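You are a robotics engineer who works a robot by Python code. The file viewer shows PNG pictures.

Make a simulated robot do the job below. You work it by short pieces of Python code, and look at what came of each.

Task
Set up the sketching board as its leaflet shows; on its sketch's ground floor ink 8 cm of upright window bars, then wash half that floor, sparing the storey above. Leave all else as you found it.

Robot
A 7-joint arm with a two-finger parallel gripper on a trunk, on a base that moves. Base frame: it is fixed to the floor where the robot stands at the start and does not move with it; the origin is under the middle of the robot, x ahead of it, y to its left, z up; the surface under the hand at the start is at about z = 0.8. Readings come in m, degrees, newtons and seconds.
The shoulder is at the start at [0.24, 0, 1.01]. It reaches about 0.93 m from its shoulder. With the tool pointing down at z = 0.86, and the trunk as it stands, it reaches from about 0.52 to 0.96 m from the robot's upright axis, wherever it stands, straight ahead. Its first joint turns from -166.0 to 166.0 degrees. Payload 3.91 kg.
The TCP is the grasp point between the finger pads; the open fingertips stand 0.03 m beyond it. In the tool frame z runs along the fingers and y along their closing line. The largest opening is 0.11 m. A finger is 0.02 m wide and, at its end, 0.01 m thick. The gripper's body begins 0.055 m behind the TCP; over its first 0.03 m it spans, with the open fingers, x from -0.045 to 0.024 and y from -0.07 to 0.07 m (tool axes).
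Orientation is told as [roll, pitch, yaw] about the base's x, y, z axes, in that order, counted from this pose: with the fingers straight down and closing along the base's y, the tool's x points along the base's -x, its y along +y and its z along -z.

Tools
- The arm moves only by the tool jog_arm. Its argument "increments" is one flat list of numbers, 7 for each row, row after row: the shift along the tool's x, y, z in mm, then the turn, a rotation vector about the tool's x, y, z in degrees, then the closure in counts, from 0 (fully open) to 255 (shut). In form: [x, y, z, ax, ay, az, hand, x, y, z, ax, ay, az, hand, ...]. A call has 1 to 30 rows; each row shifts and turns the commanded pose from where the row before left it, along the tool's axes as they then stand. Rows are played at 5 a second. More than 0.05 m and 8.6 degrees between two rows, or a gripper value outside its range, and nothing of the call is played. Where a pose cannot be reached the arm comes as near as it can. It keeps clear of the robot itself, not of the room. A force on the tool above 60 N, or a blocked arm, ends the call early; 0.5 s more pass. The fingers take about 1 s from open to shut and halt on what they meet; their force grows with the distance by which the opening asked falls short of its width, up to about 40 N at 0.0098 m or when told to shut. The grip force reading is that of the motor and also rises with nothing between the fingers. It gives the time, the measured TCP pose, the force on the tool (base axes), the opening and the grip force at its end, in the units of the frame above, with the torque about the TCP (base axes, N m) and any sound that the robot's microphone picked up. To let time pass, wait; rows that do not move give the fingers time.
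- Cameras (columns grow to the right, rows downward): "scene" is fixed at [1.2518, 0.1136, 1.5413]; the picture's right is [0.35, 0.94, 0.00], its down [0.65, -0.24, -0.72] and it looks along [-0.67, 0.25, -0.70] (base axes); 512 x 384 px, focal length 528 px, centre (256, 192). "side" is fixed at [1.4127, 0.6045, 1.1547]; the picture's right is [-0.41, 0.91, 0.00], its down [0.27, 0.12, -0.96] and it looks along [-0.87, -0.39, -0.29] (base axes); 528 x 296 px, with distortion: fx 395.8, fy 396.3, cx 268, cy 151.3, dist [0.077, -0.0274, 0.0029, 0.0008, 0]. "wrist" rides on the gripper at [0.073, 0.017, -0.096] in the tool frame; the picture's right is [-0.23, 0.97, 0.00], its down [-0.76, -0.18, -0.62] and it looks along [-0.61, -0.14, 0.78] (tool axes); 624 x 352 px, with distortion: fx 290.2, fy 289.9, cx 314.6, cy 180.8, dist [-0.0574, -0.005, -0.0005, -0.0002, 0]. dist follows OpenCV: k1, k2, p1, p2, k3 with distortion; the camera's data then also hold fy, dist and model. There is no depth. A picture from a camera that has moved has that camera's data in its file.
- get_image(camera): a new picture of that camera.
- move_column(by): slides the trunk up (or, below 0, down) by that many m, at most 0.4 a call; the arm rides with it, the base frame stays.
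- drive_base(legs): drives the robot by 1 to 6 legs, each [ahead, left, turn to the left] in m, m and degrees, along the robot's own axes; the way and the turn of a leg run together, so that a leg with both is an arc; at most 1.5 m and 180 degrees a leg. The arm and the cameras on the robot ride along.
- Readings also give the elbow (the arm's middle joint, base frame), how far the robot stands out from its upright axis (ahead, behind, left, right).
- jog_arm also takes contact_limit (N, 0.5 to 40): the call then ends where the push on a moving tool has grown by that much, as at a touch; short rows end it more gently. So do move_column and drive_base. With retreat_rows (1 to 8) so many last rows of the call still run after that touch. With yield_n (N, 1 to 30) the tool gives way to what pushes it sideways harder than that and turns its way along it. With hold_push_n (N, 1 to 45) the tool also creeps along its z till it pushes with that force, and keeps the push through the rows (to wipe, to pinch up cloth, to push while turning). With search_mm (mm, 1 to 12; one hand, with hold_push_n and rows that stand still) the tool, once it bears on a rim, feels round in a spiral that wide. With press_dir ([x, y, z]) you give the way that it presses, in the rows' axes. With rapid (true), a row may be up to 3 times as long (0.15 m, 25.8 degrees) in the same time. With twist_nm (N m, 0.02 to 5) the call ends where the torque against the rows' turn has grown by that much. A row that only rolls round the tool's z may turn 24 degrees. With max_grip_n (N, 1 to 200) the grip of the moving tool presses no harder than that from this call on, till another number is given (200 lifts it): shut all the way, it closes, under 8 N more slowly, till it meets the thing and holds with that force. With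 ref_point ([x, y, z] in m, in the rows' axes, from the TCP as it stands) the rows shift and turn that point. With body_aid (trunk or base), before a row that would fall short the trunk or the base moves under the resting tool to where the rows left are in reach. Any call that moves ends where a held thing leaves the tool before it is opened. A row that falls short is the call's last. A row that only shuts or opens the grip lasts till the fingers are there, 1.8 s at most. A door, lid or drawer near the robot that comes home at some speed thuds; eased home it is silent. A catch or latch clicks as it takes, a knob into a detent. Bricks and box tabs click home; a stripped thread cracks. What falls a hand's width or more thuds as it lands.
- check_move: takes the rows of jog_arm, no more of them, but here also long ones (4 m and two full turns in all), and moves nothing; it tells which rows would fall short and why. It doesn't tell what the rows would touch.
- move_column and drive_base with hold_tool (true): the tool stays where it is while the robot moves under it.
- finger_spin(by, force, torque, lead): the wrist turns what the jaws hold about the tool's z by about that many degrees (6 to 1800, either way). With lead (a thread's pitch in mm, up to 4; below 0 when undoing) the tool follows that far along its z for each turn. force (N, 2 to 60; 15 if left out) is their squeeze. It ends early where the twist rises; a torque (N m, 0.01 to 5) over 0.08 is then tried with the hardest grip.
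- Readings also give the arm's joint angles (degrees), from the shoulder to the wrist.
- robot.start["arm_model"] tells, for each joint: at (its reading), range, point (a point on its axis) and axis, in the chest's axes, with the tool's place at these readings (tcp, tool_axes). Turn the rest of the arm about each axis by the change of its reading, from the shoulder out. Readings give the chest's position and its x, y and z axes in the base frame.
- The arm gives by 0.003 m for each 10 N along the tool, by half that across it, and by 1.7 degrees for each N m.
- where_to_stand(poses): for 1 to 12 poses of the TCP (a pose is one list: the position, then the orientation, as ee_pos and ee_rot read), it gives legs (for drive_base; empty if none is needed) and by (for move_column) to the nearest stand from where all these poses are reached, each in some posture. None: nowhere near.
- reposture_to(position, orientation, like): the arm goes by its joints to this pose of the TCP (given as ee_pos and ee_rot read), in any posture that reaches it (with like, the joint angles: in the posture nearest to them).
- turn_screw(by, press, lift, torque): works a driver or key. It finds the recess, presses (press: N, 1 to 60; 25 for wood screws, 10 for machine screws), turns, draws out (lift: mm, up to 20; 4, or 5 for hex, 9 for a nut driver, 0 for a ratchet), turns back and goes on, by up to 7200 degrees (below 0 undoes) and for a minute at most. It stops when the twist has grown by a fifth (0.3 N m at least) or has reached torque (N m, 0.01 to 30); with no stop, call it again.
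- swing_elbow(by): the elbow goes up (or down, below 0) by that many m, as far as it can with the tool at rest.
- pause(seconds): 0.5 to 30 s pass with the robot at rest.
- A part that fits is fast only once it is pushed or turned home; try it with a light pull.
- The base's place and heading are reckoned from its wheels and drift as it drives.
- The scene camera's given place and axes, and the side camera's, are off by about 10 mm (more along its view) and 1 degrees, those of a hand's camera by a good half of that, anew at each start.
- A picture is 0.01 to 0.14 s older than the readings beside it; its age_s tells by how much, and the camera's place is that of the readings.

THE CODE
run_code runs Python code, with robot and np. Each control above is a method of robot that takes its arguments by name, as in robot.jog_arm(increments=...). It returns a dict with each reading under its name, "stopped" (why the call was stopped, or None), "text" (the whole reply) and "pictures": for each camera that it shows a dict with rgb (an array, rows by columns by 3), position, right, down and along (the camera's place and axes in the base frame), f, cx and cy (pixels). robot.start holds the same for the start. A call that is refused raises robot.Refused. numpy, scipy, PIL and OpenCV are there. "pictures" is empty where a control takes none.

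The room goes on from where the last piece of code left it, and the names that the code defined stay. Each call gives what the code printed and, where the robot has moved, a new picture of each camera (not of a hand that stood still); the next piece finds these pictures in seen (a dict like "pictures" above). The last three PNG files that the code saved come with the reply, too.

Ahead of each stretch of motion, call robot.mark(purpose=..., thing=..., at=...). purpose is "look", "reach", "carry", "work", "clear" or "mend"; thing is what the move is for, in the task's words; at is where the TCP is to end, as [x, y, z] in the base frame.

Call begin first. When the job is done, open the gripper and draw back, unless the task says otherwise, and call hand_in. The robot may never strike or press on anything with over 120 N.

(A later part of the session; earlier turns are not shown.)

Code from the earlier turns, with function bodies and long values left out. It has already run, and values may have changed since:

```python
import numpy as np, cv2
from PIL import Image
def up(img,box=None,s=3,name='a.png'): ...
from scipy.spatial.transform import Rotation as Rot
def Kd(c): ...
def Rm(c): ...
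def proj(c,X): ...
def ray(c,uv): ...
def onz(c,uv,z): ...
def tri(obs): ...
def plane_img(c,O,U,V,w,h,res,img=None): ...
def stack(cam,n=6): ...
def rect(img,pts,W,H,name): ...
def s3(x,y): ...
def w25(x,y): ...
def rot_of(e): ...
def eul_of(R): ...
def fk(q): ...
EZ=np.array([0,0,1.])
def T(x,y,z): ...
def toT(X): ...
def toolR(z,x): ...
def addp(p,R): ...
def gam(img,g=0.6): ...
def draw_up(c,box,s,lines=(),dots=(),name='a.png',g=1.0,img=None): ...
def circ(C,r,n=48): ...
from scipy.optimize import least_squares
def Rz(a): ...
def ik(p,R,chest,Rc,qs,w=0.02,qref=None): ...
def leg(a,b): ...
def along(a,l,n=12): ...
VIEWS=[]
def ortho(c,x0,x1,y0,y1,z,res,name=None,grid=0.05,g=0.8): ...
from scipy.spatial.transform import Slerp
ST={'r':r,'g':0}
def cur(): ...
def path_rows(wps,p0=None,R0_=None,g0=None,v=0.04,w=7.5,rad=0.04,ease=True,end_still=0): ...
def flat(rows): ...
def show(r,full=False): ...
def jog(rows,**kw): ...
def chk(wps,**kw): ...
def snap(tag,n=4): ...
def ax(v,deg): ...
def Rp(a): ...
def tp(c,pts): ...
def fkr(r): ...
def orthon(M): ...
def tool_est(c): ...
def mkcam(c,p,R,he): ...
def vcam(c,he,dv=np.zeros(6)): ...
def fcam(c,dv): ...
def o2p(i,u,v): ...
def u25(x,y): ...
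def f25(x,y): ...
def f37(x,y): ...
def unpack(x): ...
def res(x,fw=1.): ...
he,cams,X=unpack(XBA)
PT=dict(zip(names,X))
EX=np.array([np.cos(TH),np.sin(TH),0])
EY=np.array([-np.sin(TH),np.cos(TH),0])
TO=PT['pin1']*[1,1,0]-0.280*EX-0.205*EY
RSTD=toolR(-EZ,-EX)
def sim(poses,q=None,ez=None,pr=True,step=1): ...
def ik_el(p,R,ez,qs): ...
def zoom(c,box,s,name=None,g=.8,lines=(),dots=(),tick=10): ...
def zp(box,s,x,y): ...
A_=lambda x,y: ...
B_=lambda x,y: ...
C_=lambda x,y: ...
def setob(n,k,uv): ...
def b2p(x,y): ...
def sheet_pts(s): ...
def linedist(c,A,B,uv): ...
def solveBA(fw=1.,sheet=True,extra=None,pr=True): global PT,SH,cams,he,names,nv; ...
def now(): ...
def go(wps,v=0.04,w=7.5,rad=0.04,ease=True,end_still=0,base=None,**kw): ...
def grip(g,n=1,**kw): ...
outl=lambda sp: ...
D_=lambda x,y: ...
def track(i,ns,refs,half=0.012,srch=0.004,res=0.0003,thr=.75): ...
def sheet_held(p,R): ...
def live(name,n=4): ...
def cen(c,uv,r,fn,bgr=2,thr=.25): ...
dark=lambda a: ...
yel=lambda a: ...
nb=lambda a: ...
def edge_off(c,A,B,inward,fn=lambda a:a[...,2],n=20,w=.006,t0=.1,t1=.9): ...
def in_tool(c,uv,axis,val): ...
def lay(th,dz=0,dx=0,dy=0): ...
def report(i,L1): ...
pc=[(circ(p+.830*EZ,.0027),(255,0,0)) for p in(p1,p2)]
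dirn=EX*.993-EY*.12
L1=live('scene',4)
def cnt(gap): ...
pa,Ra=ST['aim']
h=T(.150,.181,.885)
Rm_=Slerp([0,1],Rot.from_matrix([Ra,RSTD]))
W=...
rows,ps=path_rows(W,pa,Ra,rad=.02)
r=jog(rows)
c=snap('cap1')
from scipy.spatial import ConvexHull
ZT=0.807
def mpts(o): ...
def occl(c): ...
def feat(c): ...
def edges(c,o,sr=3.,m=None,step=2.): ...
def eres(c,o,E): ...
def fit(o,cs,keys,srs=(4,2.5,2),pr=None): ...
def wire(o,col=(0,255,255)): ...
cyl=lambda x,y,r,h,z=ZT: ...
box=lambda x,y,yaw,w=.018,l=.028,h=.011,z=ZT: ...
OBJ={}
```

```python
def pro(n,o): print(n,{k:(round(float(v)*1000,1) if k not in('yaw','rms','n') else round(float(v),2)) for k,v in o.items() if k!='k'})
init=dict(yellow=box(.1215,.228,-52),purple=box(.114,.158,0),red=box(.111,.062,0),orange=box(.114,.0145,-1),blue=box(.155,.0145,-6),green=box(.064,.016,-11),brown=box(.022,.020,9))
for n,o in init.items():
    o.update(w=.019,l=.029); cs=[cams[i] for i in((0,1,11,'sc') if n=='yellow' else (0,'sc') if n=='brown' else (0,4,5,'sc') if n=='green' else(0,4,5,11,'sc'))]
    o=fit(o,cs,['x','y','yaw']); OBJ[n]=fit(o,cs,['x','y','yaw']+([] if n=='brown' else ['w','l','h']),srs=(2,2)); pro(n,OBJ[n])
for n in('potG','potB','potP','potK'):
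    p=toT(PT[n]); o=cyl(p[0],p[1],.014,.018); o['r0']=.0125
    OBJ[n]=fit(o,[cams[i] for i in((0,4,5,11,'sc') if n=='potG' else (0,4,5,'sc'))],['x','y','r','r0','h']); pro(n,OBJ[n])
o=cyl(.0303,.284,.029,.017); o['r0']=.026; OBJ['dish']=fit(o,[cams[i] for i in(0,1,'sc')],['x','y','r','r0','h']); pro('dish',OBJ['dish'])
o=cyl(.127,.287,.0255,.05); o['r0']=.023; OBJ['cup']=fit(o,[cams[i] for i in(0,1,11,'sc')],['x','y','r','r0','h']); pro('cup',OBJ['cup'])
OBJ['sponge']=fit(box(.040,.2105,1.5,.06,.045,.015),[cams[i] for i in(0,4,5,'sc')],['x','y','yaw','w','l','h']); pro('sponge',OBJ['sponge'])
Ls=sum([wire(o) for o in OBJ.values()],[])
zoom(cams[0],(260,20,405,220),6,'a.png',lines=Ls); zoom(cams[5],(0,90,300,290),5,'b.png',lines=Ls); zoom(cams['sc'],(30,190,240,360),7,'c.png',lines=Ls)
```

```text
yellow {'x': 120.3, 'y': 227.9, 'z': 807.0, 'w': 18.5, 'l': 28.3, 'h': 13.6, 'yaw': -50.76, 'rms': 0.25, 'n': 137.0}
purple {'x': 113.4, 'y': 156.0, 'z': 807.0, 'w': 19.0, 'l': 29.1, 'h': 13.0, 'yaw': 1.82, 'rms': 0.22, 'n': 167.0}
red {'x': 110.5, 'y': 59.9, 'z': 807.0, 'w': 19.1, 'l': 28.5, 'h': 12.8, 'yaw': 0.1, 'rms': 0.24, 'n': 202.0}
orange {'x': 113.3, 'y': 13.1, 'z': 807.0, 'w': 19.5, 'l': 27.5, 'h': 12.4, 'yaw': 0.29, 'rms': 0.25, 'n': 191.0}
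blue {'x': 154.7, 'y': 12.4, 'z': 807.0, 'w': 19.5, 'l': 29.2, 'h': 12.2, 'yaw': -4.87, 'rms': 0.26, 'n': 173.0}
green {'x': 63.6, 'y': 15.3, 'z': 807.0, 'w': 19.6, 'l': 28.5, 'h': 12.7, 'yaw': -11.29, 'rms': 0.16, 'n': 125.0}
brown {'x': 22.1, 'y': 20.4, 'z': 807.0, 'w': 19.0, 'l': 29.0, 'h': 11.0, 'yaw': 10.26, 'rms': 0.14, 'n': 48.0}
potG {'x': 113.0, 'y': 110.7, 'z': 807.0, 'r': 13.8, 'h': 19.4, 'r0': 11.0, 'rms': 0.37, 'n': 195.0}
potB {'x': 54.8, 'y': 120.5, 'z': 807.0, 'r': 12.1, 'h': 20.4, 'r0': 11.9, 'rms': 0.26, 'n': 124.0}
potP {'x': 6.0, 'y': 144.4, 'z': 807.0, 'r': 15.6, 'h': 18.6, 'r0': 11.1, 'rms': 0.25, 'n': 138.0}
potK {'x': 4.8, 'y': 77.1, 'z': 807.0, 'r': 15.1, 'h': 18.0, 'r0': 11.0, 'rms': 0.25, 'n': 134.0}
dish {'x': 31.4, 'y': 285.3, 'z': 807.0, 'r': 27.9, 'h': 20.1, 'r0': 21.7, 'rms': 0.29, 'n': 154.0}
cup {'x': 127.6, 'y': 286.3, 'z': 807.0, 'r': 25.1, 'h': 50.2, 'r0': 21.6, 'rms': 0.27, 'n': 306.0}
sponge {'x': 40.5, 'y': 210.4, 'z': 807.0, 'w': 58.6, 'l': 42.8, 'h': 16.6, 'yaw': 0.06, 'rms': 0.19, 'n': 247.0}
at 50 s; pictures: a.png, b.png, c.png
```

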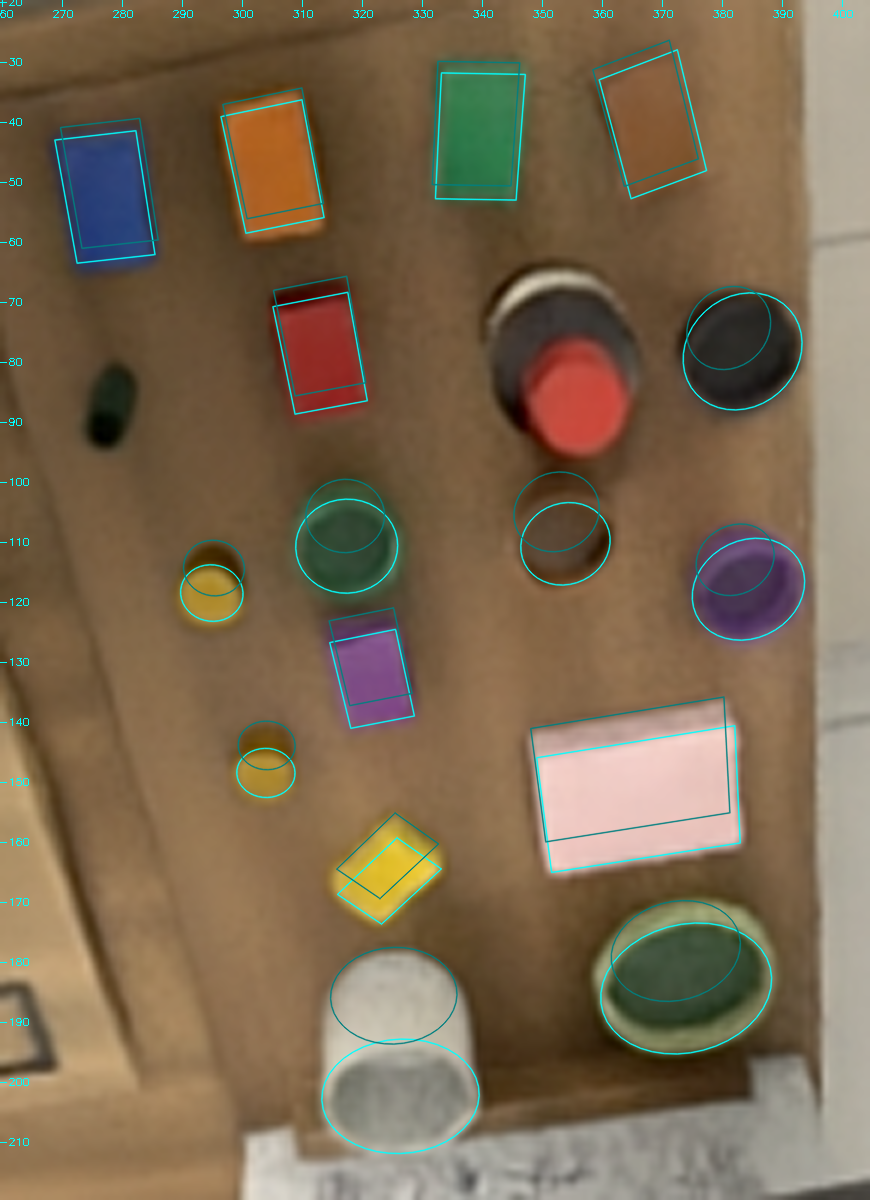

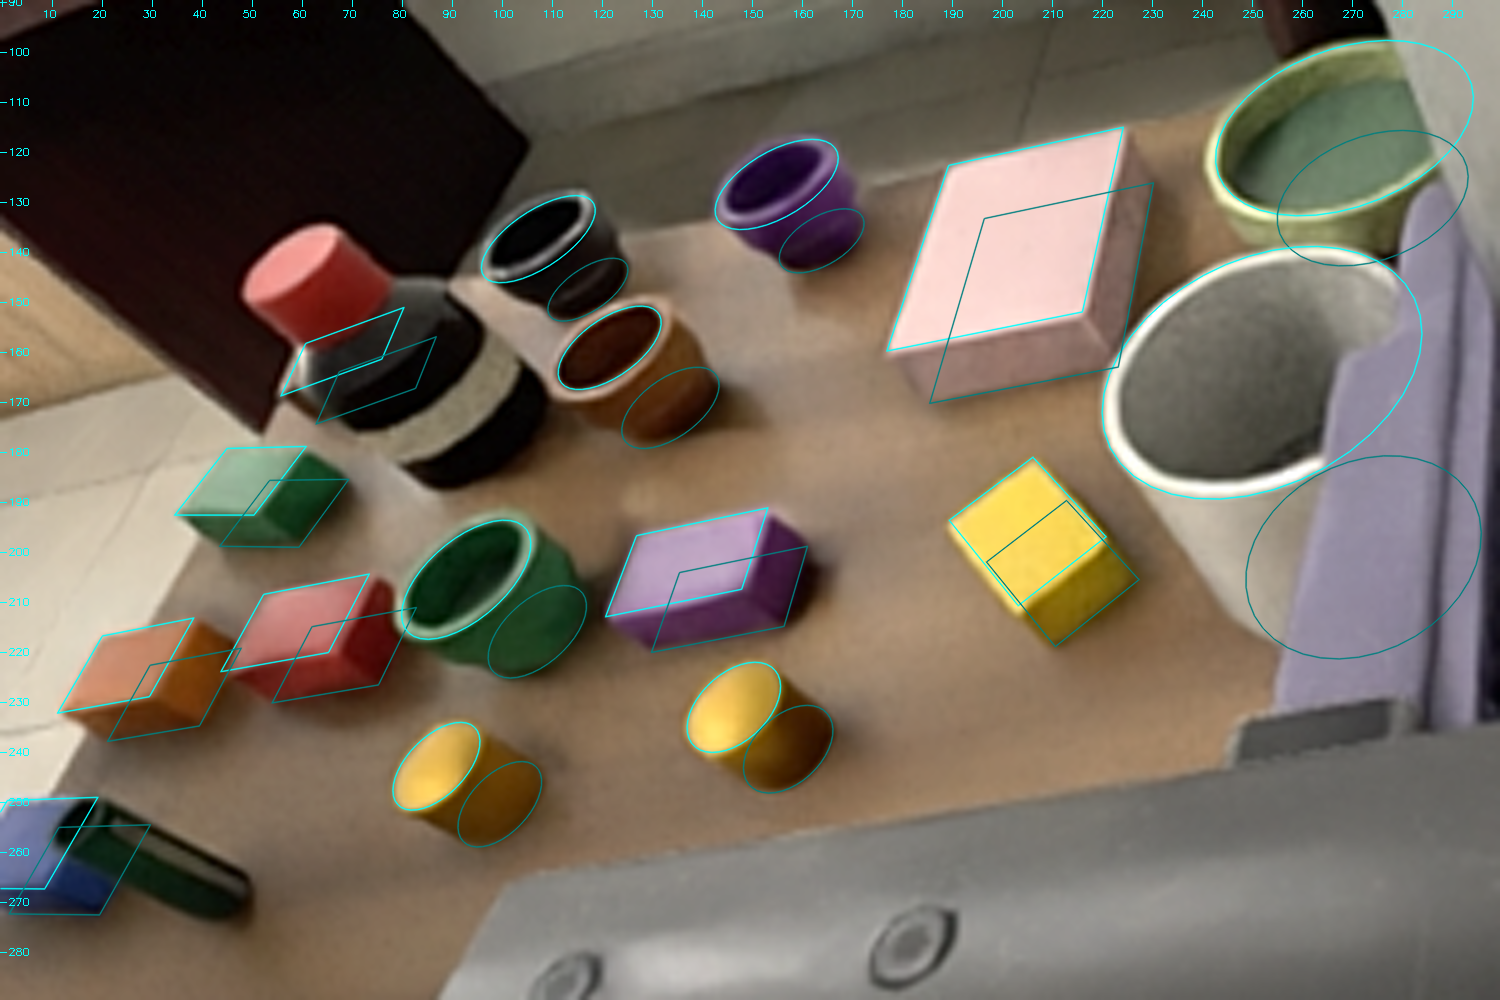

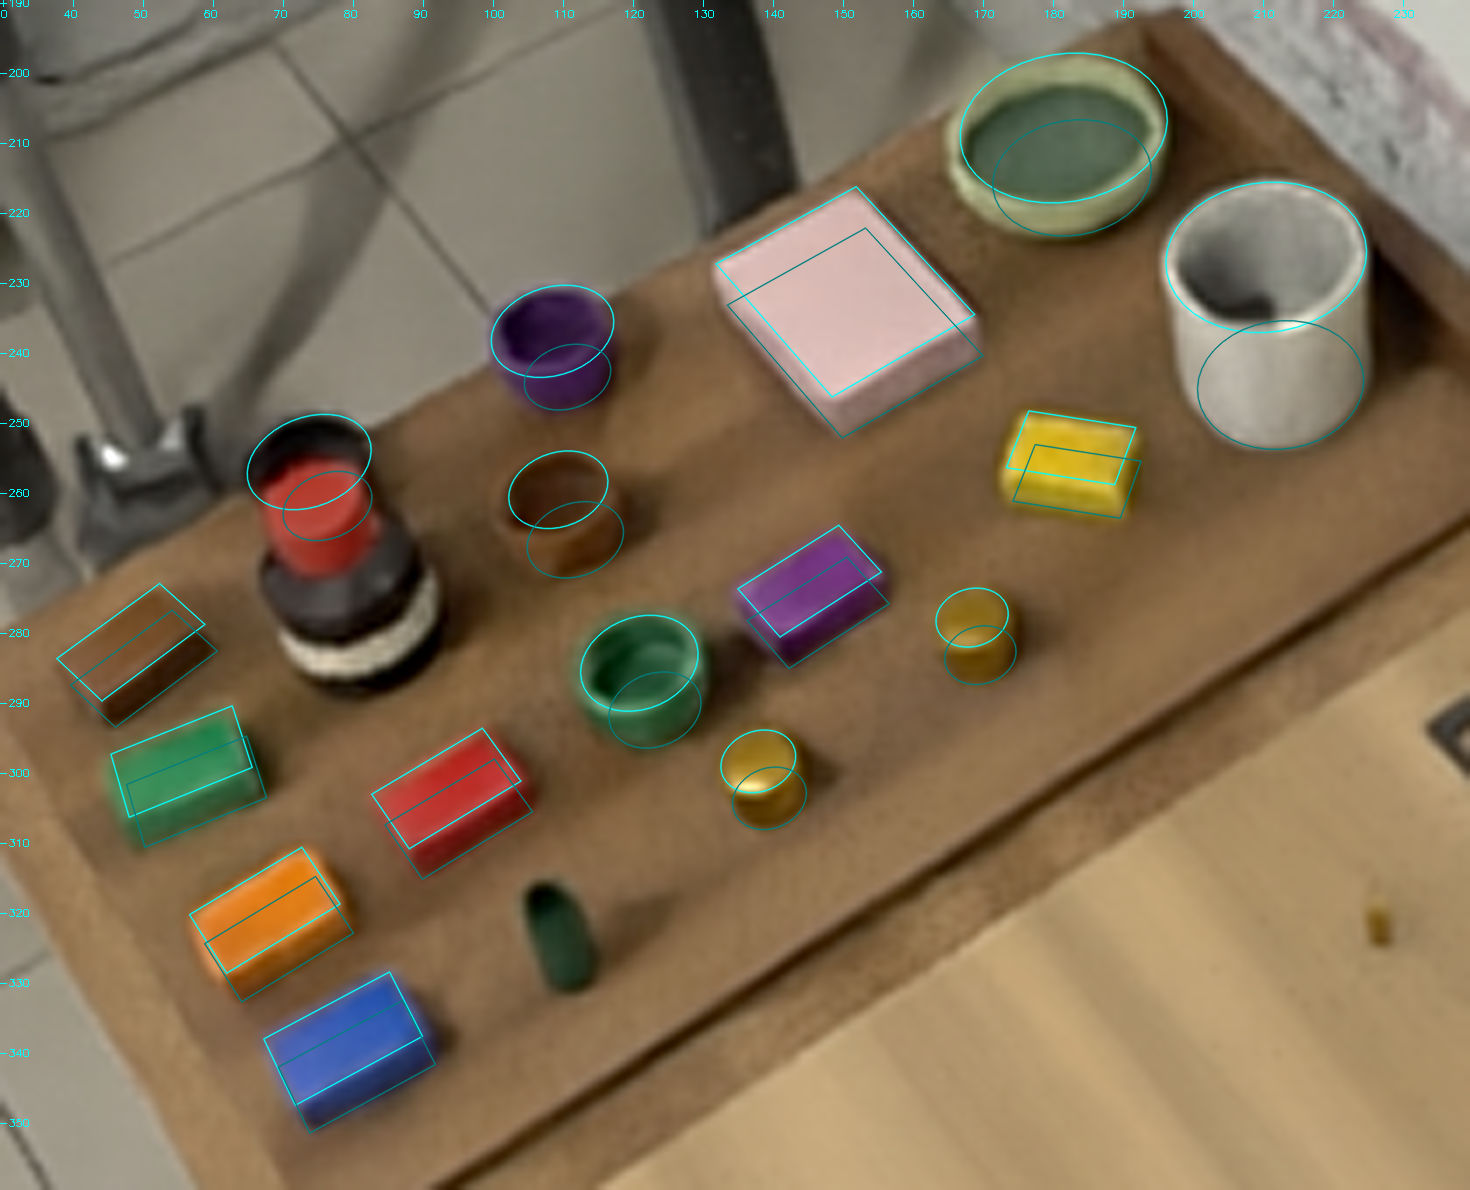

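```python
def Ry(yaw): return Rz(yaw)@RSTD
def view(tag):
    c=snap(tag,3); i=len(VIEWS)-1; cams[i]=vcam(c,he); return cams[i]
def descend_grip(c,o,tipz,force,yaw=0,gap=None,v=.018):
    p=T(o['x'],o['y'],tipz+.03); R=Ry(yaw); g=ST['g'] if gap is None else cnt(gap)
    p0,Ra=c['tp'],c['tR']; up_=max(.006,min(.02,(p0[2]-p[2])*.55))
    rows,ps=path_rows([(p+up_*EZ,R,g,v),(p,R,g,v*.7)],p0,Ra,rad=.006)
    ST['aim']=ps[-1]
    r=jog(rows)
    if r['stopped'] or np.linalg.norm(r['contact_force'])>3: print('CONTACT on the way down'); return False
    r=grip(255,max_grip_n=force); return True
c=cams[11]; o=fit(OBJ['cap1'],[c],['x','y'])
descend_grip(c,o,.8115,25)
c=view('cap1g'); o=fit(o,[c],['x','y']); pro('held',o)
def held_off(c,o): return c['tR'].T@(T(o['x'],o['y'],o['z'])-c['tp'])
off=held_off(c,o); print(off*1000)
zoom(c,(230,80,380,200),8,'a.png',lines=wire(o))
```

```text
t 51.6 T [151.8 181.1 842.8] z [ 0.002 -0.005 -1.   ] x [-1.    -0.005 -0.002] F [-0.4, -0.2, -0.2] gap 0.0296 gf 0.1 q [  24  104 -114  104  -80   64  -13] el [0.46 0.07 1.2 ]  
    joints allow a turn about the tool's z of: [190.0, -160.0]
t 53.1 T [151.8 180.  841.7] z [-0.005 -0.    -1.   ] x [-1.    -0.005  0.005] F [0.3, 0.6, 0.0] gap 0.0171 gf 23.6 q [  24  104 -114  104  -81   63  -13] el [0.46 0.07 1.2 ]  
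    mean force: [0.08, 0.07, 0.03] | joints allow a turn about the tool's z of: [190.0, -160.0]
held {'x': 150.3, 'y': 180.8, 'z': 806.9, 'r': 8.7, 'h': 15.4, 'rms': 0.2, 'n': 24.0}
[ 1.13927087  0.30378895 34.81188302]
at 53 s; pictures: scene, wrist, side, a.png
```

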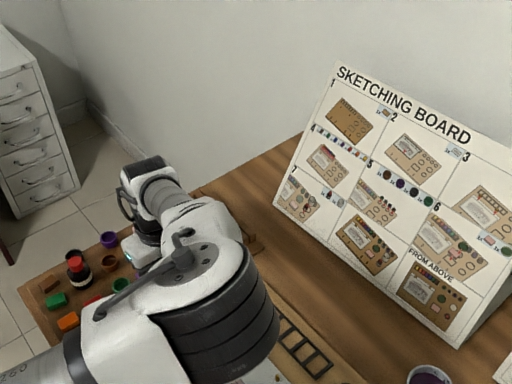

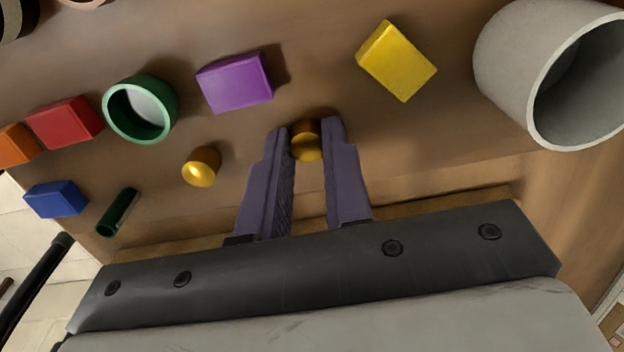

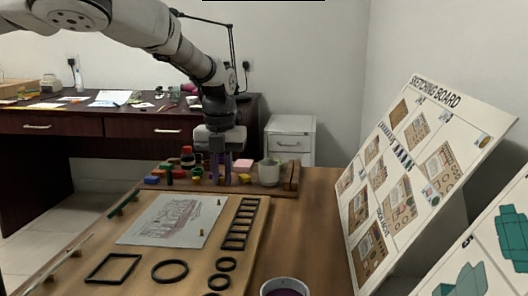

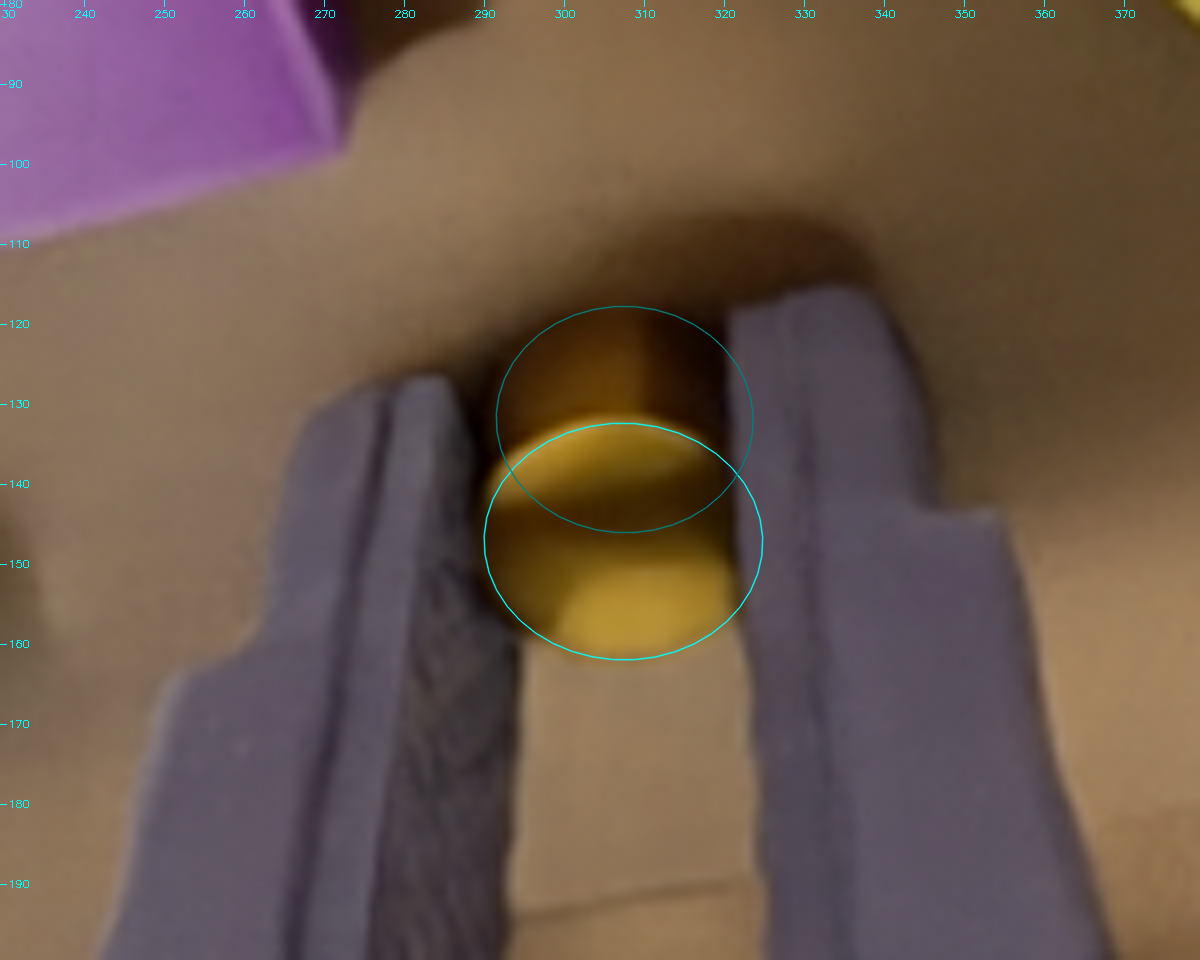

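```python
def carry(c,off,x,y,zb,zt,yaw=0,v=.04,vlast=.018,w=7.5,lift=None):
    """held thing's bottom centre goes to (x,y,zb), over height zt"""
    p0,Ra=c['tp'],c['tR']; R=Ry(yaw); p1=T(x,y,zb)-R@off; zc=(T(0,0,zt)-R@off)[2]
    a=p0.copy(); a[2]=zc; b=p1.copy(); b[2]=max(zc,p1[2]+.008)
    W=[(a,Ra,255,lift or vlast*1.2),(b,R,255,v),(p1,R,255,vlast)]
    rows,ps=path_rows(W,p0,Ra,rad=.018,w=w); ST['aim']=ps[-1]; return jog(rows)
def held_model(c,o,off,dyaw=0):
    p=toT(c['tp']+c['tR']@off); oo=dict(o); oo.update(x=p[0],y=p[1],z=p[2])
    if o['k']=='box': oo['yaw']=tyaw(c)+dyaw
    return oo
def tyaw(c): v=c['tR'][:,1]; return np.degrees(np.arctan2(-v@EX,v@EY))
P1=toT(PT['pin1']); P2=toT(PT['pin2'])
robot.mark(purpose='carry',thing='brass cap',at=list(T(P1[0],P1[1],.854)))
carry(c,off,P1[0],P1[1],.852,.858)
c=view('pin1h'); oh=fit(held_model(c,OBJ['cap1'],off),[c],['x','y'],srs=(2,2)); pro('held',oh); print(held_off(c,oh)*1000)
pin=fit(cyl(P1[0],P1[1],.0028,.0115,.8188),[c],['x','y','r'],srs=(3,2,2)); pro('pin',pin)
zoom(c,(270,75,345,175),12,'a.png',lines=wire(oh)+wire(pin,(255,0,0)),tick=5)
```

```text
t 55.1 T [279.5 204.6 889.3] z [ 0.003  0.003 -1.   ] x [-1.     0.002 -0.003] F [0.2, -0.2, 0.0] gap 0.017 gf 23.3 q [  43  110 -110  109  -77   66  -27] el [0.56 0.02 1.23]  
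    joints allow a turn about the tool's z of: [200.0, -140.0]
held {'x': 278.2, 'y': 205.2, 'z': 853.6, 'r': 8.7, 'h': 15.4, 'rms': 0.09, 'n': 28.0}
[ 1.21306016 -0.06106484 34.81053192]
pin {'x': 278.7, 'y': 204.5, 'z': 818.8, 'r': 2.5, 'h': 11.5, 'rms': 0.16, 'n': 24.0}
at 55 s; pictures: scene, wrist, side, a.png
```

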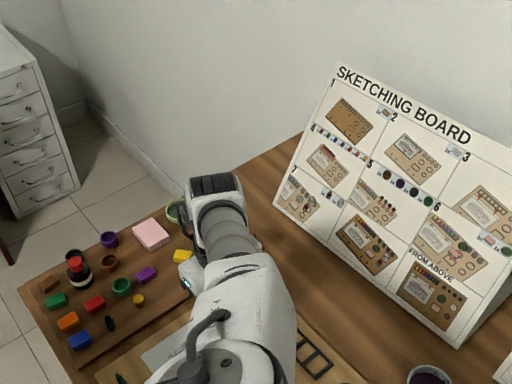

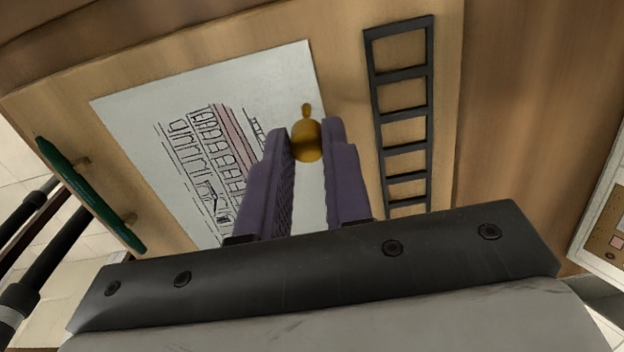

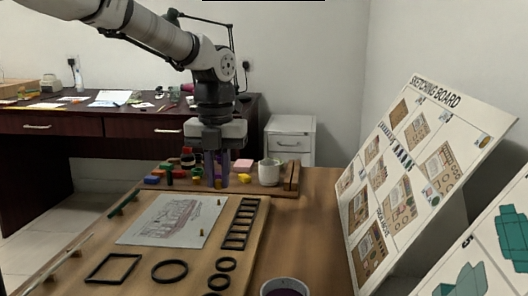

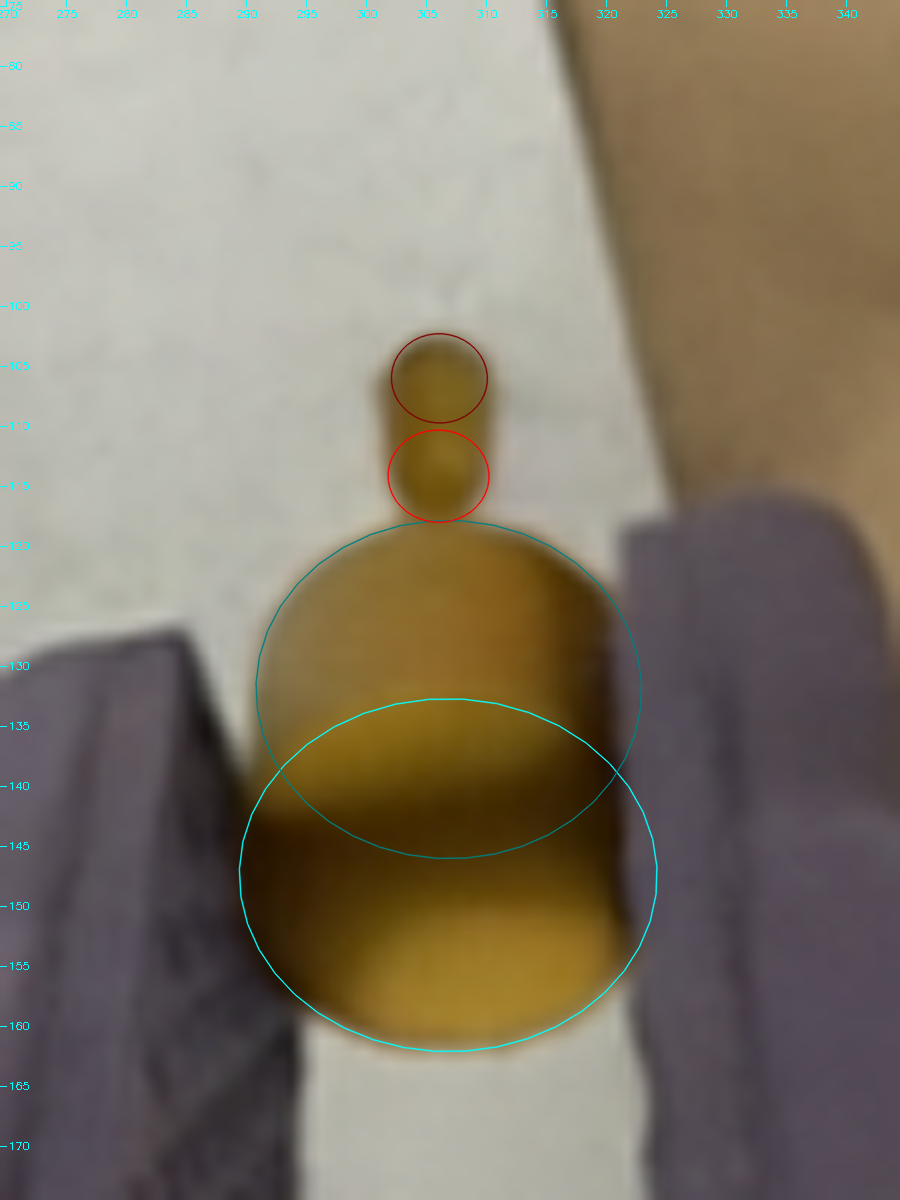

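```python
BD=dict(zb=.8175,hr=.004,lx=.3403,ly=.2652,lyaw=0.,pitch=.027,sw=.022,sl=.032,ow=.192,ol=.038,
        px=.4775,py=.2655,pp=.042,pri=.014,pro=.017,dx=.500,dy=.188,dri=.024,dro=.027,cx=.592,cy=.188,cri=.024,cro=.027,bx=.592,by=.107,bri=.020,bro=.023,
        rx=.501,ry=.105,rw=.063,rl=.047,rt=.003)
def walls(B):
    P_=[];N_=[];G=[]
    def boxw(x,y,w,l,sg,tag,nw,nl):
        for ax_,half,oth,n in((0,w/2,l/2,nl),(1,l/2,w/2,nw)):
            t=np.linspace(-1,1,n)*(oth-(.0045 if sg<0 else .002))
            for s in(-1,1):
                p=np.zeros((n,2)); p[:,ax_]=s*half; p[:,1-ax_]=t; nn=np.zeros((n,2)); nn[:,ax_]=s*sg
                P_.append(p+[x,y]); N_.append(nn); G.extend([tag]*n)
    def ringw(x,y,ri,ro,tag,n):
        a=np.linspace(0,2*np.pi,n,endpoint=False); u=np.c_[np.cos(a),np.sin(a)]
        for r_,sg in((ri,-1),(ro,1)): P_.append(u*r_+[x,y]); N_.append(u*sg); G.extend([tag]*n)
    for i in range(7): boxw(B['lx']+(i-3)*B['pitch'],B['ly'],B['sw'],B['sl'],-1,'s%d'%i,5,8)
    boxw(B['lx'],B['ly'],B['ow'],B['ol'],1,'lad',50,10)
    for i in range(4): ringw(B['px']+i*B['pp'],B['py'],B['pri'],B['pro'],'p%d'%i,24)
    for k in'dcb': ringw(B[k+'x'],B[k+'y'],B[k+'ri'],B[k+'ro'],k,36)
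    boxw(B['rx'],B['ry'],B['rw'],B['rl'],-1,'r',14,10); boxw(B['rx'],B['ry'],B['rw']+2*B['rt'],B['rl']+2*B['rt'],1,'r',14,10)
    P_=np.concatenate(P_);N_=np.concatenate(N_); Q=Rz(B['lyaw'])[:2,:2]; c0=np.array([.34,.265])
    P_=(P_-c0)@Q.T+c0; N_=N_@Q.T; E2=np.array([EX,EY])
    return TO+P_@E2,N_@E2,np.array(G)
def wall3(c,B,W=None):
    P_,N_,G=walls(B) if W is None else W
    face=((c['position']-P_)*N_).sum(1)>0
    return P_+np.where(face,B['zb'],B['zb']+B['hr'])[:,None]*EZ,N_,G
def objmask(c,objs,m=None):
    m=occl(c) if m is None else m
    for o in objs:
        uv=proj(c,mpts(o))
        if uv.min()>-2000 and uv.max()<3000:
            t=np.zeros_like(m); cv2.fillConvexPoly(t,cv2.convexHull(np.round(uv).astype(np.int32)),1); m=m|cv2.dilate(t,np.ones((5,5),np.uint8))
    return m
def wedges(c,B,sr,m):
    X,N_,G=wall3(c,B); uv=proj(c,X); t=proj(c,X+np.cross(EZ,N_)*.0005)-uv; n=np.c_[t[:,1],-t[:,0]]; n/=np.linalg.norm(n,axis=1,keepdims=True)+1e-12
    n*=np.sign(((proj(c,X+N_*.0005)-uv)*n).sum(1))[:,None]
    H,W_=m.shape; ok=(uv[:,0]>sr+2)&(uv[:,0]<W_-sr-3)&(uv[:,1]>sr+2)&(uv[:,1]<H-sr-3); idx=np.where(ok)[0]
    md=cv2.dilate(m,np.ones((5,5),np.uint8)); idx=idx[md[np.round(uv[idx,1]).astype(int),np.round(uv[idx,0]).astype(int)]==0]
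    if not len(idx): return idx,np.zeros((0,2)),np.zeros((0,2))
    s=np.arange(-sr,sr+.01,.25); q=(uv[idx,None]+s[None,:,None]*n[idx,None]).astype(np.float32)
    pr_=cv2.remap(c['rgb'][...,0].astype(np.float32),q[...,0],q[...,1],cv2.INTER_CUBIC)
    g=pr_[:,3:]-pr_[:,:-3]; k=g.argmax(1); ii=np.arange(len(k)); good=(k>0)&(k<g.shape[1]-1)&(g[ii,k]>8); kk=np.clip(k,1,g.shape[1]-2)
    dd=.5*(g[ii,kk-1]-g[ii,kk+1])/(g[ii,kk-1]-2*g[ii,kk]+g[ii,kk+1]-1e-9); off_=s[kk]+.375+.25*dd
    return idx[good],n[idx][good],(uv[idx]+n[idx]*off_[:,None])[good]
def boardfit(ids,keys,srs=(3,2,1.5),masks={}):
    global BD
    dv={i:np.zeros(6) for i in ids}; B=dict(BD); base={i:cams[i] for i in ids}
    def cam_(i,d):
        c=base[i]
        return mkcam(c,c['tp']+d[:3],Rot.from_rotvec(d[3:]).as_matrix()@c['tR'],he) if 'tp' in c else fcam(c,d)
    us=np.array([.001]*3+[np.radians(.15)]*3)
    for sr in srs:
        E={i:wedges(cam_(i,dv[i]),B,sr,masks.get(i,occl(base[i]))) for i in ids}
        sc_=np.array([.1 if k=='lyaw' else .001 for k in keys]); x0=np.array([B[k] for k in keys]); nk=len(keys)
        def f(x):
            Bb=dict(B); Bb.update(zip(keys,x0+x[:nk]*sc_)); W=walls(Bb); out=[x[:nk]*.05]
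            for j,i in enumerate(ids):
                d=x[nk+6*j:nk+6*j+6]; c=cam_(i,d*us); idx,n,q=E[i]
                out.append(((proj(c,wall3(c,Bb,W)[0][idx])-q)*n).sum(1)); out.append(d*1.5)
            return np.concatenate(out)
        s=least_squares(f,np.r_[np.zeros(nk),np.concatenate([dv[i]/us for i in ids])],loss='soft_l1',f_scale=.5,max_nfev=15)
        B.update(zip(keys,x0+s.x[:nk]*sc_)); dv={i:s.x[nk+6*j:nk+6*j+6]*us for j,i in enumerate(ids)}
    for i in ids: print(i,len(E[i][0]),np.round(np.r_[np.array([EX,EY,EZ])@dv[i][:3]*1000,np.degrees(np.array([EX,EY,EZ])@dv[i][3:])],2),end='; ')
    print('med',np.round(np.median(np.abs(s.fun)),2))
    if keys: BD=B
    return {i:cam_(i,dv[i]) for i in ids}
def bdots(c): return [(wall3(c,BD)[0],(255,0,0))]
ids=[0,1,2,3,8,10,11,13,'sc','sd']
m13=objmask(cams[13],[oh]); m10=occl(cams[10]); m10[:,:400]=1; m8=occl(cams[8]); m8[:,:400]=1
loc=boardfit(ids,list(BD),srs=(3,2.5,2,1.5),masks={13:m13,10:m10,8:m8})
print({k:round(v*1000,1) if k!='lyaw' else round(v,2) for k,v in BD.items()})
def dotimg(c,box,s,name,extra=()):
    im=zoom(c,box,s,None,lines=extra)
    for u in (proj(c,wall3(c,BD)[0])-np.array(box[:2])+.5)*s-.5:
        if np.abs(u).max()<5000: cv2.circle(im,(int(round(u[0])),int(round(u[1]))),1,(255,0,0),-1)
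    Image.fromarray(im).save(name)
dotimg(loc[13],(280,0,460,230),5,'a.png'); dotimg(loc[0],(30,110,200,240),8,'b.png'); dotimg(loc[10],(400,50,600,240),5,'c.png')
pin=fit(cyl(P1[0],P1[1],.0027,.0115,.8188),[loc[13]],['x','y'],srs=(3,2,2)); pro('pin',pin); pro('held',held_model(loc[13],OBJ['cap1'],off))
```

```text
0 578 [ 0.04  0.12  0.08 -0.09  0.09 -0.01]; 1 375 [ 0.08 -0.12  0.    0.01  0.11 -0.02]; 2 275 [-0.05 -0.28 -0.55  0.01  0.05  0.06]; 3 136 [-0.23 -0.25  0.19 -0.01  0.01  0.  ]; 8 14 [-0.45 -0.   -0.02 -0.    0.    0.  ]; 10 11 [-0.3   0.15  0.   -0.    0.01  0.  ]; 11 24 [ 0.04  0.1   0.12  0.01 -0.01  0.  ]; 13 216 [ 0.8  -0.02  0.35  0.01 -0.   -0.05]; sc 299 [-0.18 -0.09 -0.07 -0.05  0.08 -0.07]; sd 538 [ 1.62  2.2  -0.36  0.06  0.18  0.23]; med 0.18
{'zb': np.float64(818.6), 'hr': np.float64(3.2), 'lx': np.float64(339.5), 'ly': np.float64(264.2), 'lyaw': np.float64(0.02), 'pitch': np.float64(26.9), 'sw': np.float64(20.4), 'sl': np.float64(30.4), 'ow': np.float64(193.3), 'ol': np.float64(38.3), 'px': np.float64(479.0), 'py': np.float64(264.4), 'pp': np.float64(42.0), 'pri': np.float64(11.2), 'pro': np.float64(16.5), 'dx': np.float64(504.1), 'dy': np.float64(187.5), 'dri': np.float64(21.2), 'dro': np.float64(26.8), 'cx': np.float64(596.8), 'cy': np.float64(187.8), 'cri': np.float64(21.6), 'cro': np.float64(26.2), 'bx': np.float64(596.8), 'by': np.float64(107.9), 'bri': np.float64(17.4), 'bro': np.float64(22.5), 'rx': np.float64(504.1), 'ry': np.float64(104.6), 'rw': np.float64(61.4), 'rl': np.float64(45.1), 'rt': np.float64(3.6)}
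pin {'x': 279.9, 'y': 204.3, 'z': 818.8, 'r': 2.7, 'h': 11.5, 'rms': 0.28, 'n': 24.0}
held {'x': 279.0, 'y': 205.6, 'z': 853.9, 'r': 8.7, 'h': 15.4, 'rms': 0.23, 'n': 208.0}
at 55 s; pictures: a.png, b.png, c.png
```

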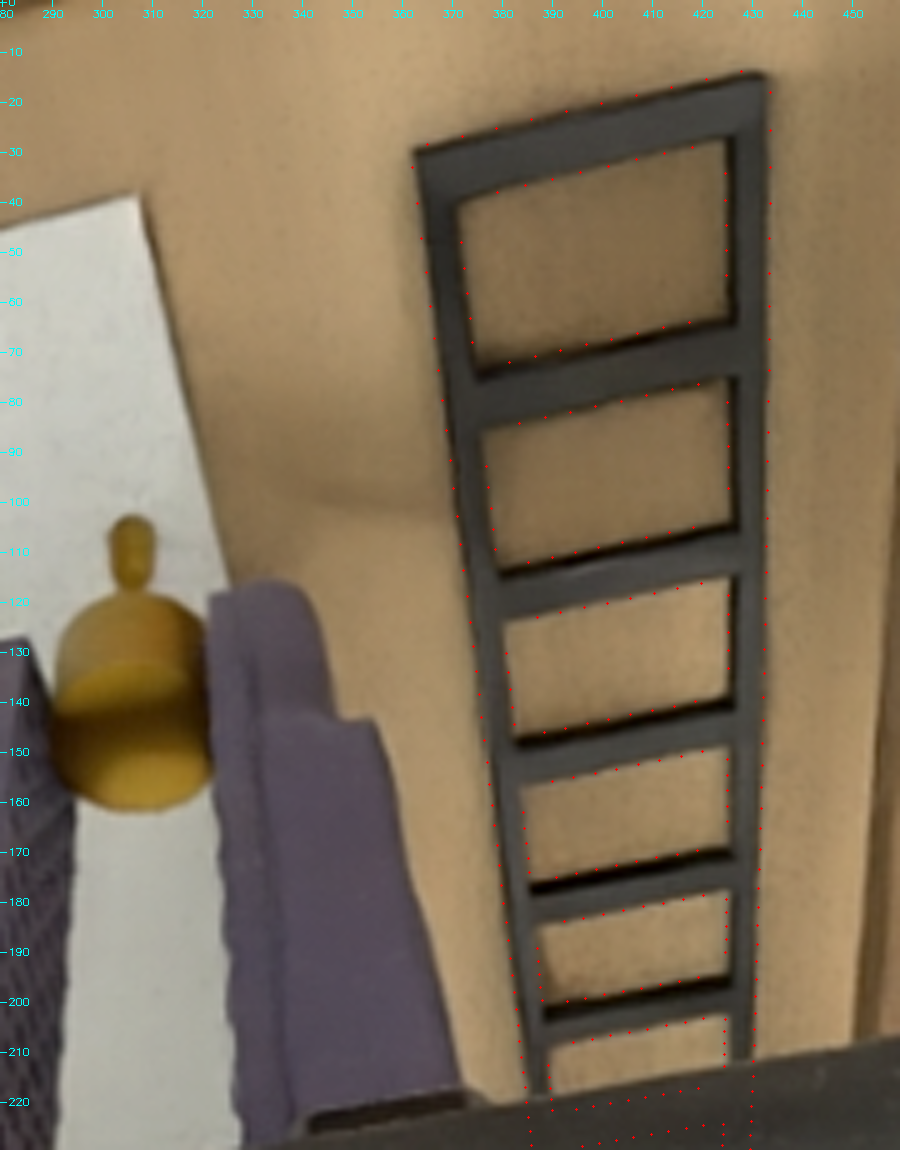

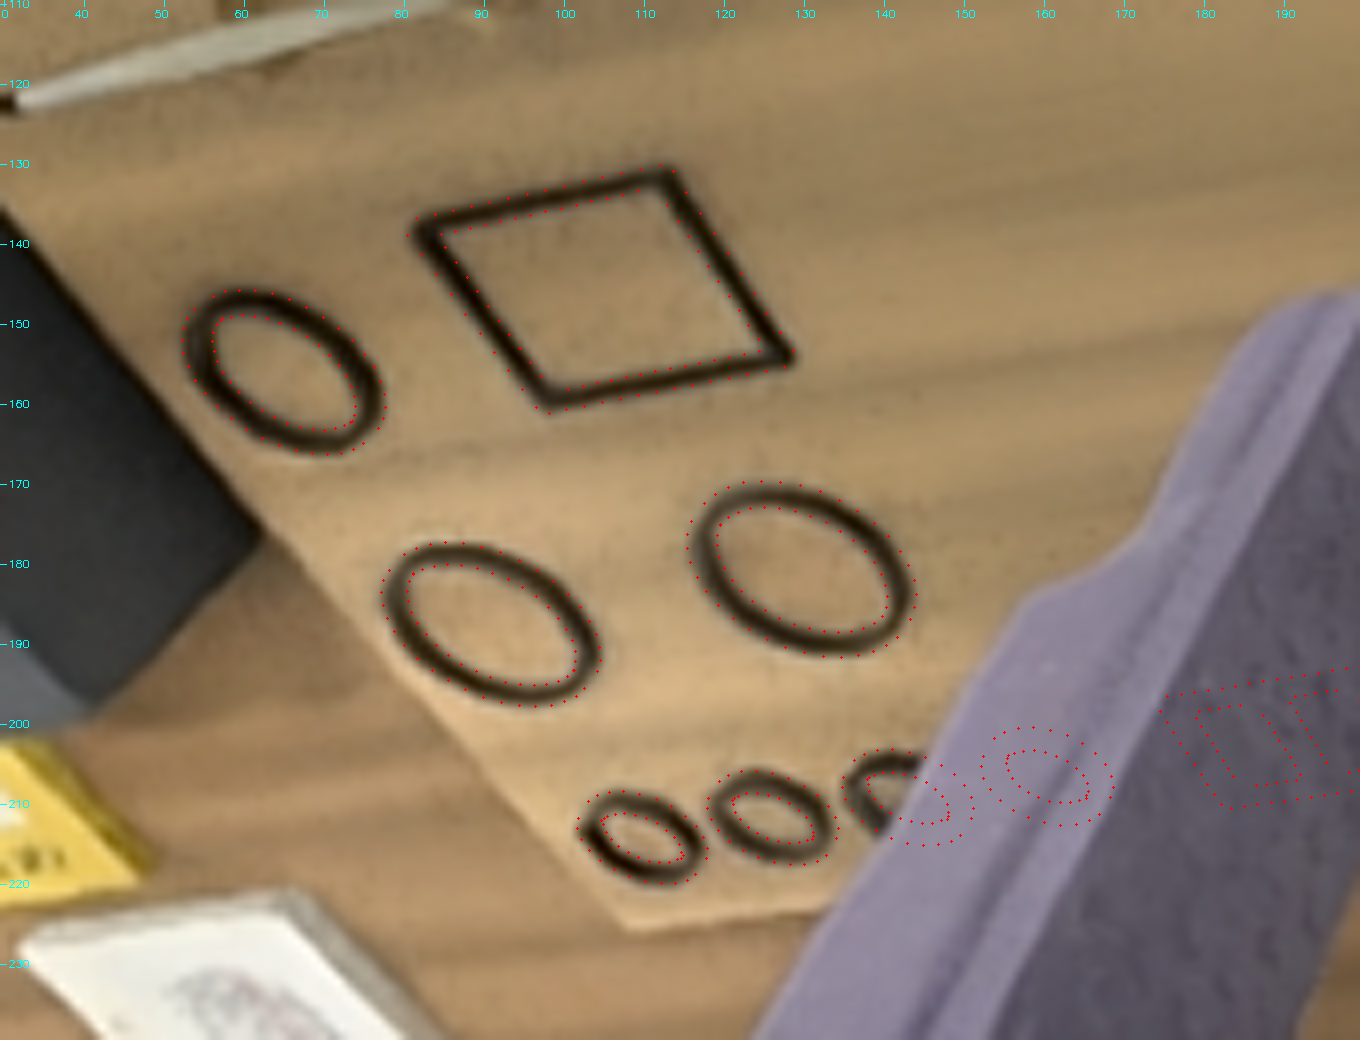

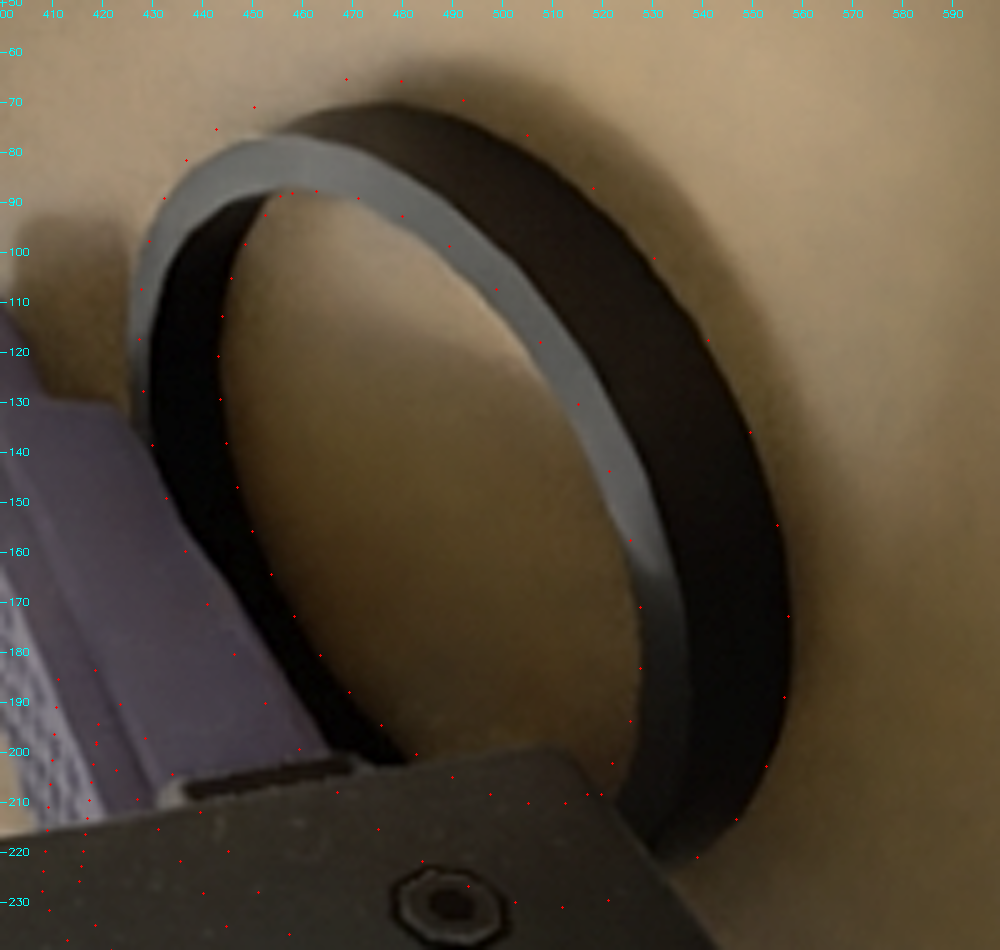

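```python
BD.update(zb=.8183,hr=.0038)
def lower(c,off,x,y,zfree,zend,yaw=None,limit=3,v2=.003,still=0):
    p0,Ra=c['tp'],c['tR']; R=Ry(0 if yaw is None else yaw)
    tgt=lambda z:T(x,y,z)-R@off
    zb=toT(p0+Ra@off)[2]; W=[]
    if zb-zfree>.008: W.append((tgt(zfree+(zb-zfree)*.45),R,255,.006))
    W+=[(tgt(zfree),R,255,.005),(tgt(zend),R,255,v2)]
    rows,ps=path_rows(W,p0,Ra,rad=.002,end_still=still); ST['aim']=ps[-1]
    r=jog(rows,contact_limit=limit); p,R=now(); print('bottom at',np.round(toT(p+R@off)*1000,1),'M',r['moment']); return r
off=np.array([.0012,0,.0348])
r=lower(loc[13],off,.2799,.2043,.834,.8185,limit=4)
c=view('pin1d'); zoom(c,(250,80,370,180),10,'a.png')
```

```text
t 57.5 T [281.2 203.6 857.6] z [ 0.003  0.002 -1.   ] x [-1.    -0.    -0.003] F [-0.4, 3.2, -0.9] gap 0.017 gf 22.9 q [  42  107 -113  108  -80   64  -26] el [0.55 0.03 1.21] STOP stopped in row 9: the force on the tool changed by as much as was asked; the commanded pose now lies on the row's line, as far along as the tool got
    joints allow a turn about the tool's z of: [200.0, -140.0] | stopped in row 9: the force on the tool changed by as much as was asked; the commanded pose now lies on the row's line, as far along as the tool got
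bottom at [280.2 203.6 823. ] M [0.08, -0.05, -0.01]
at 58 s; pictures: scene, wrist, side, a.png
```

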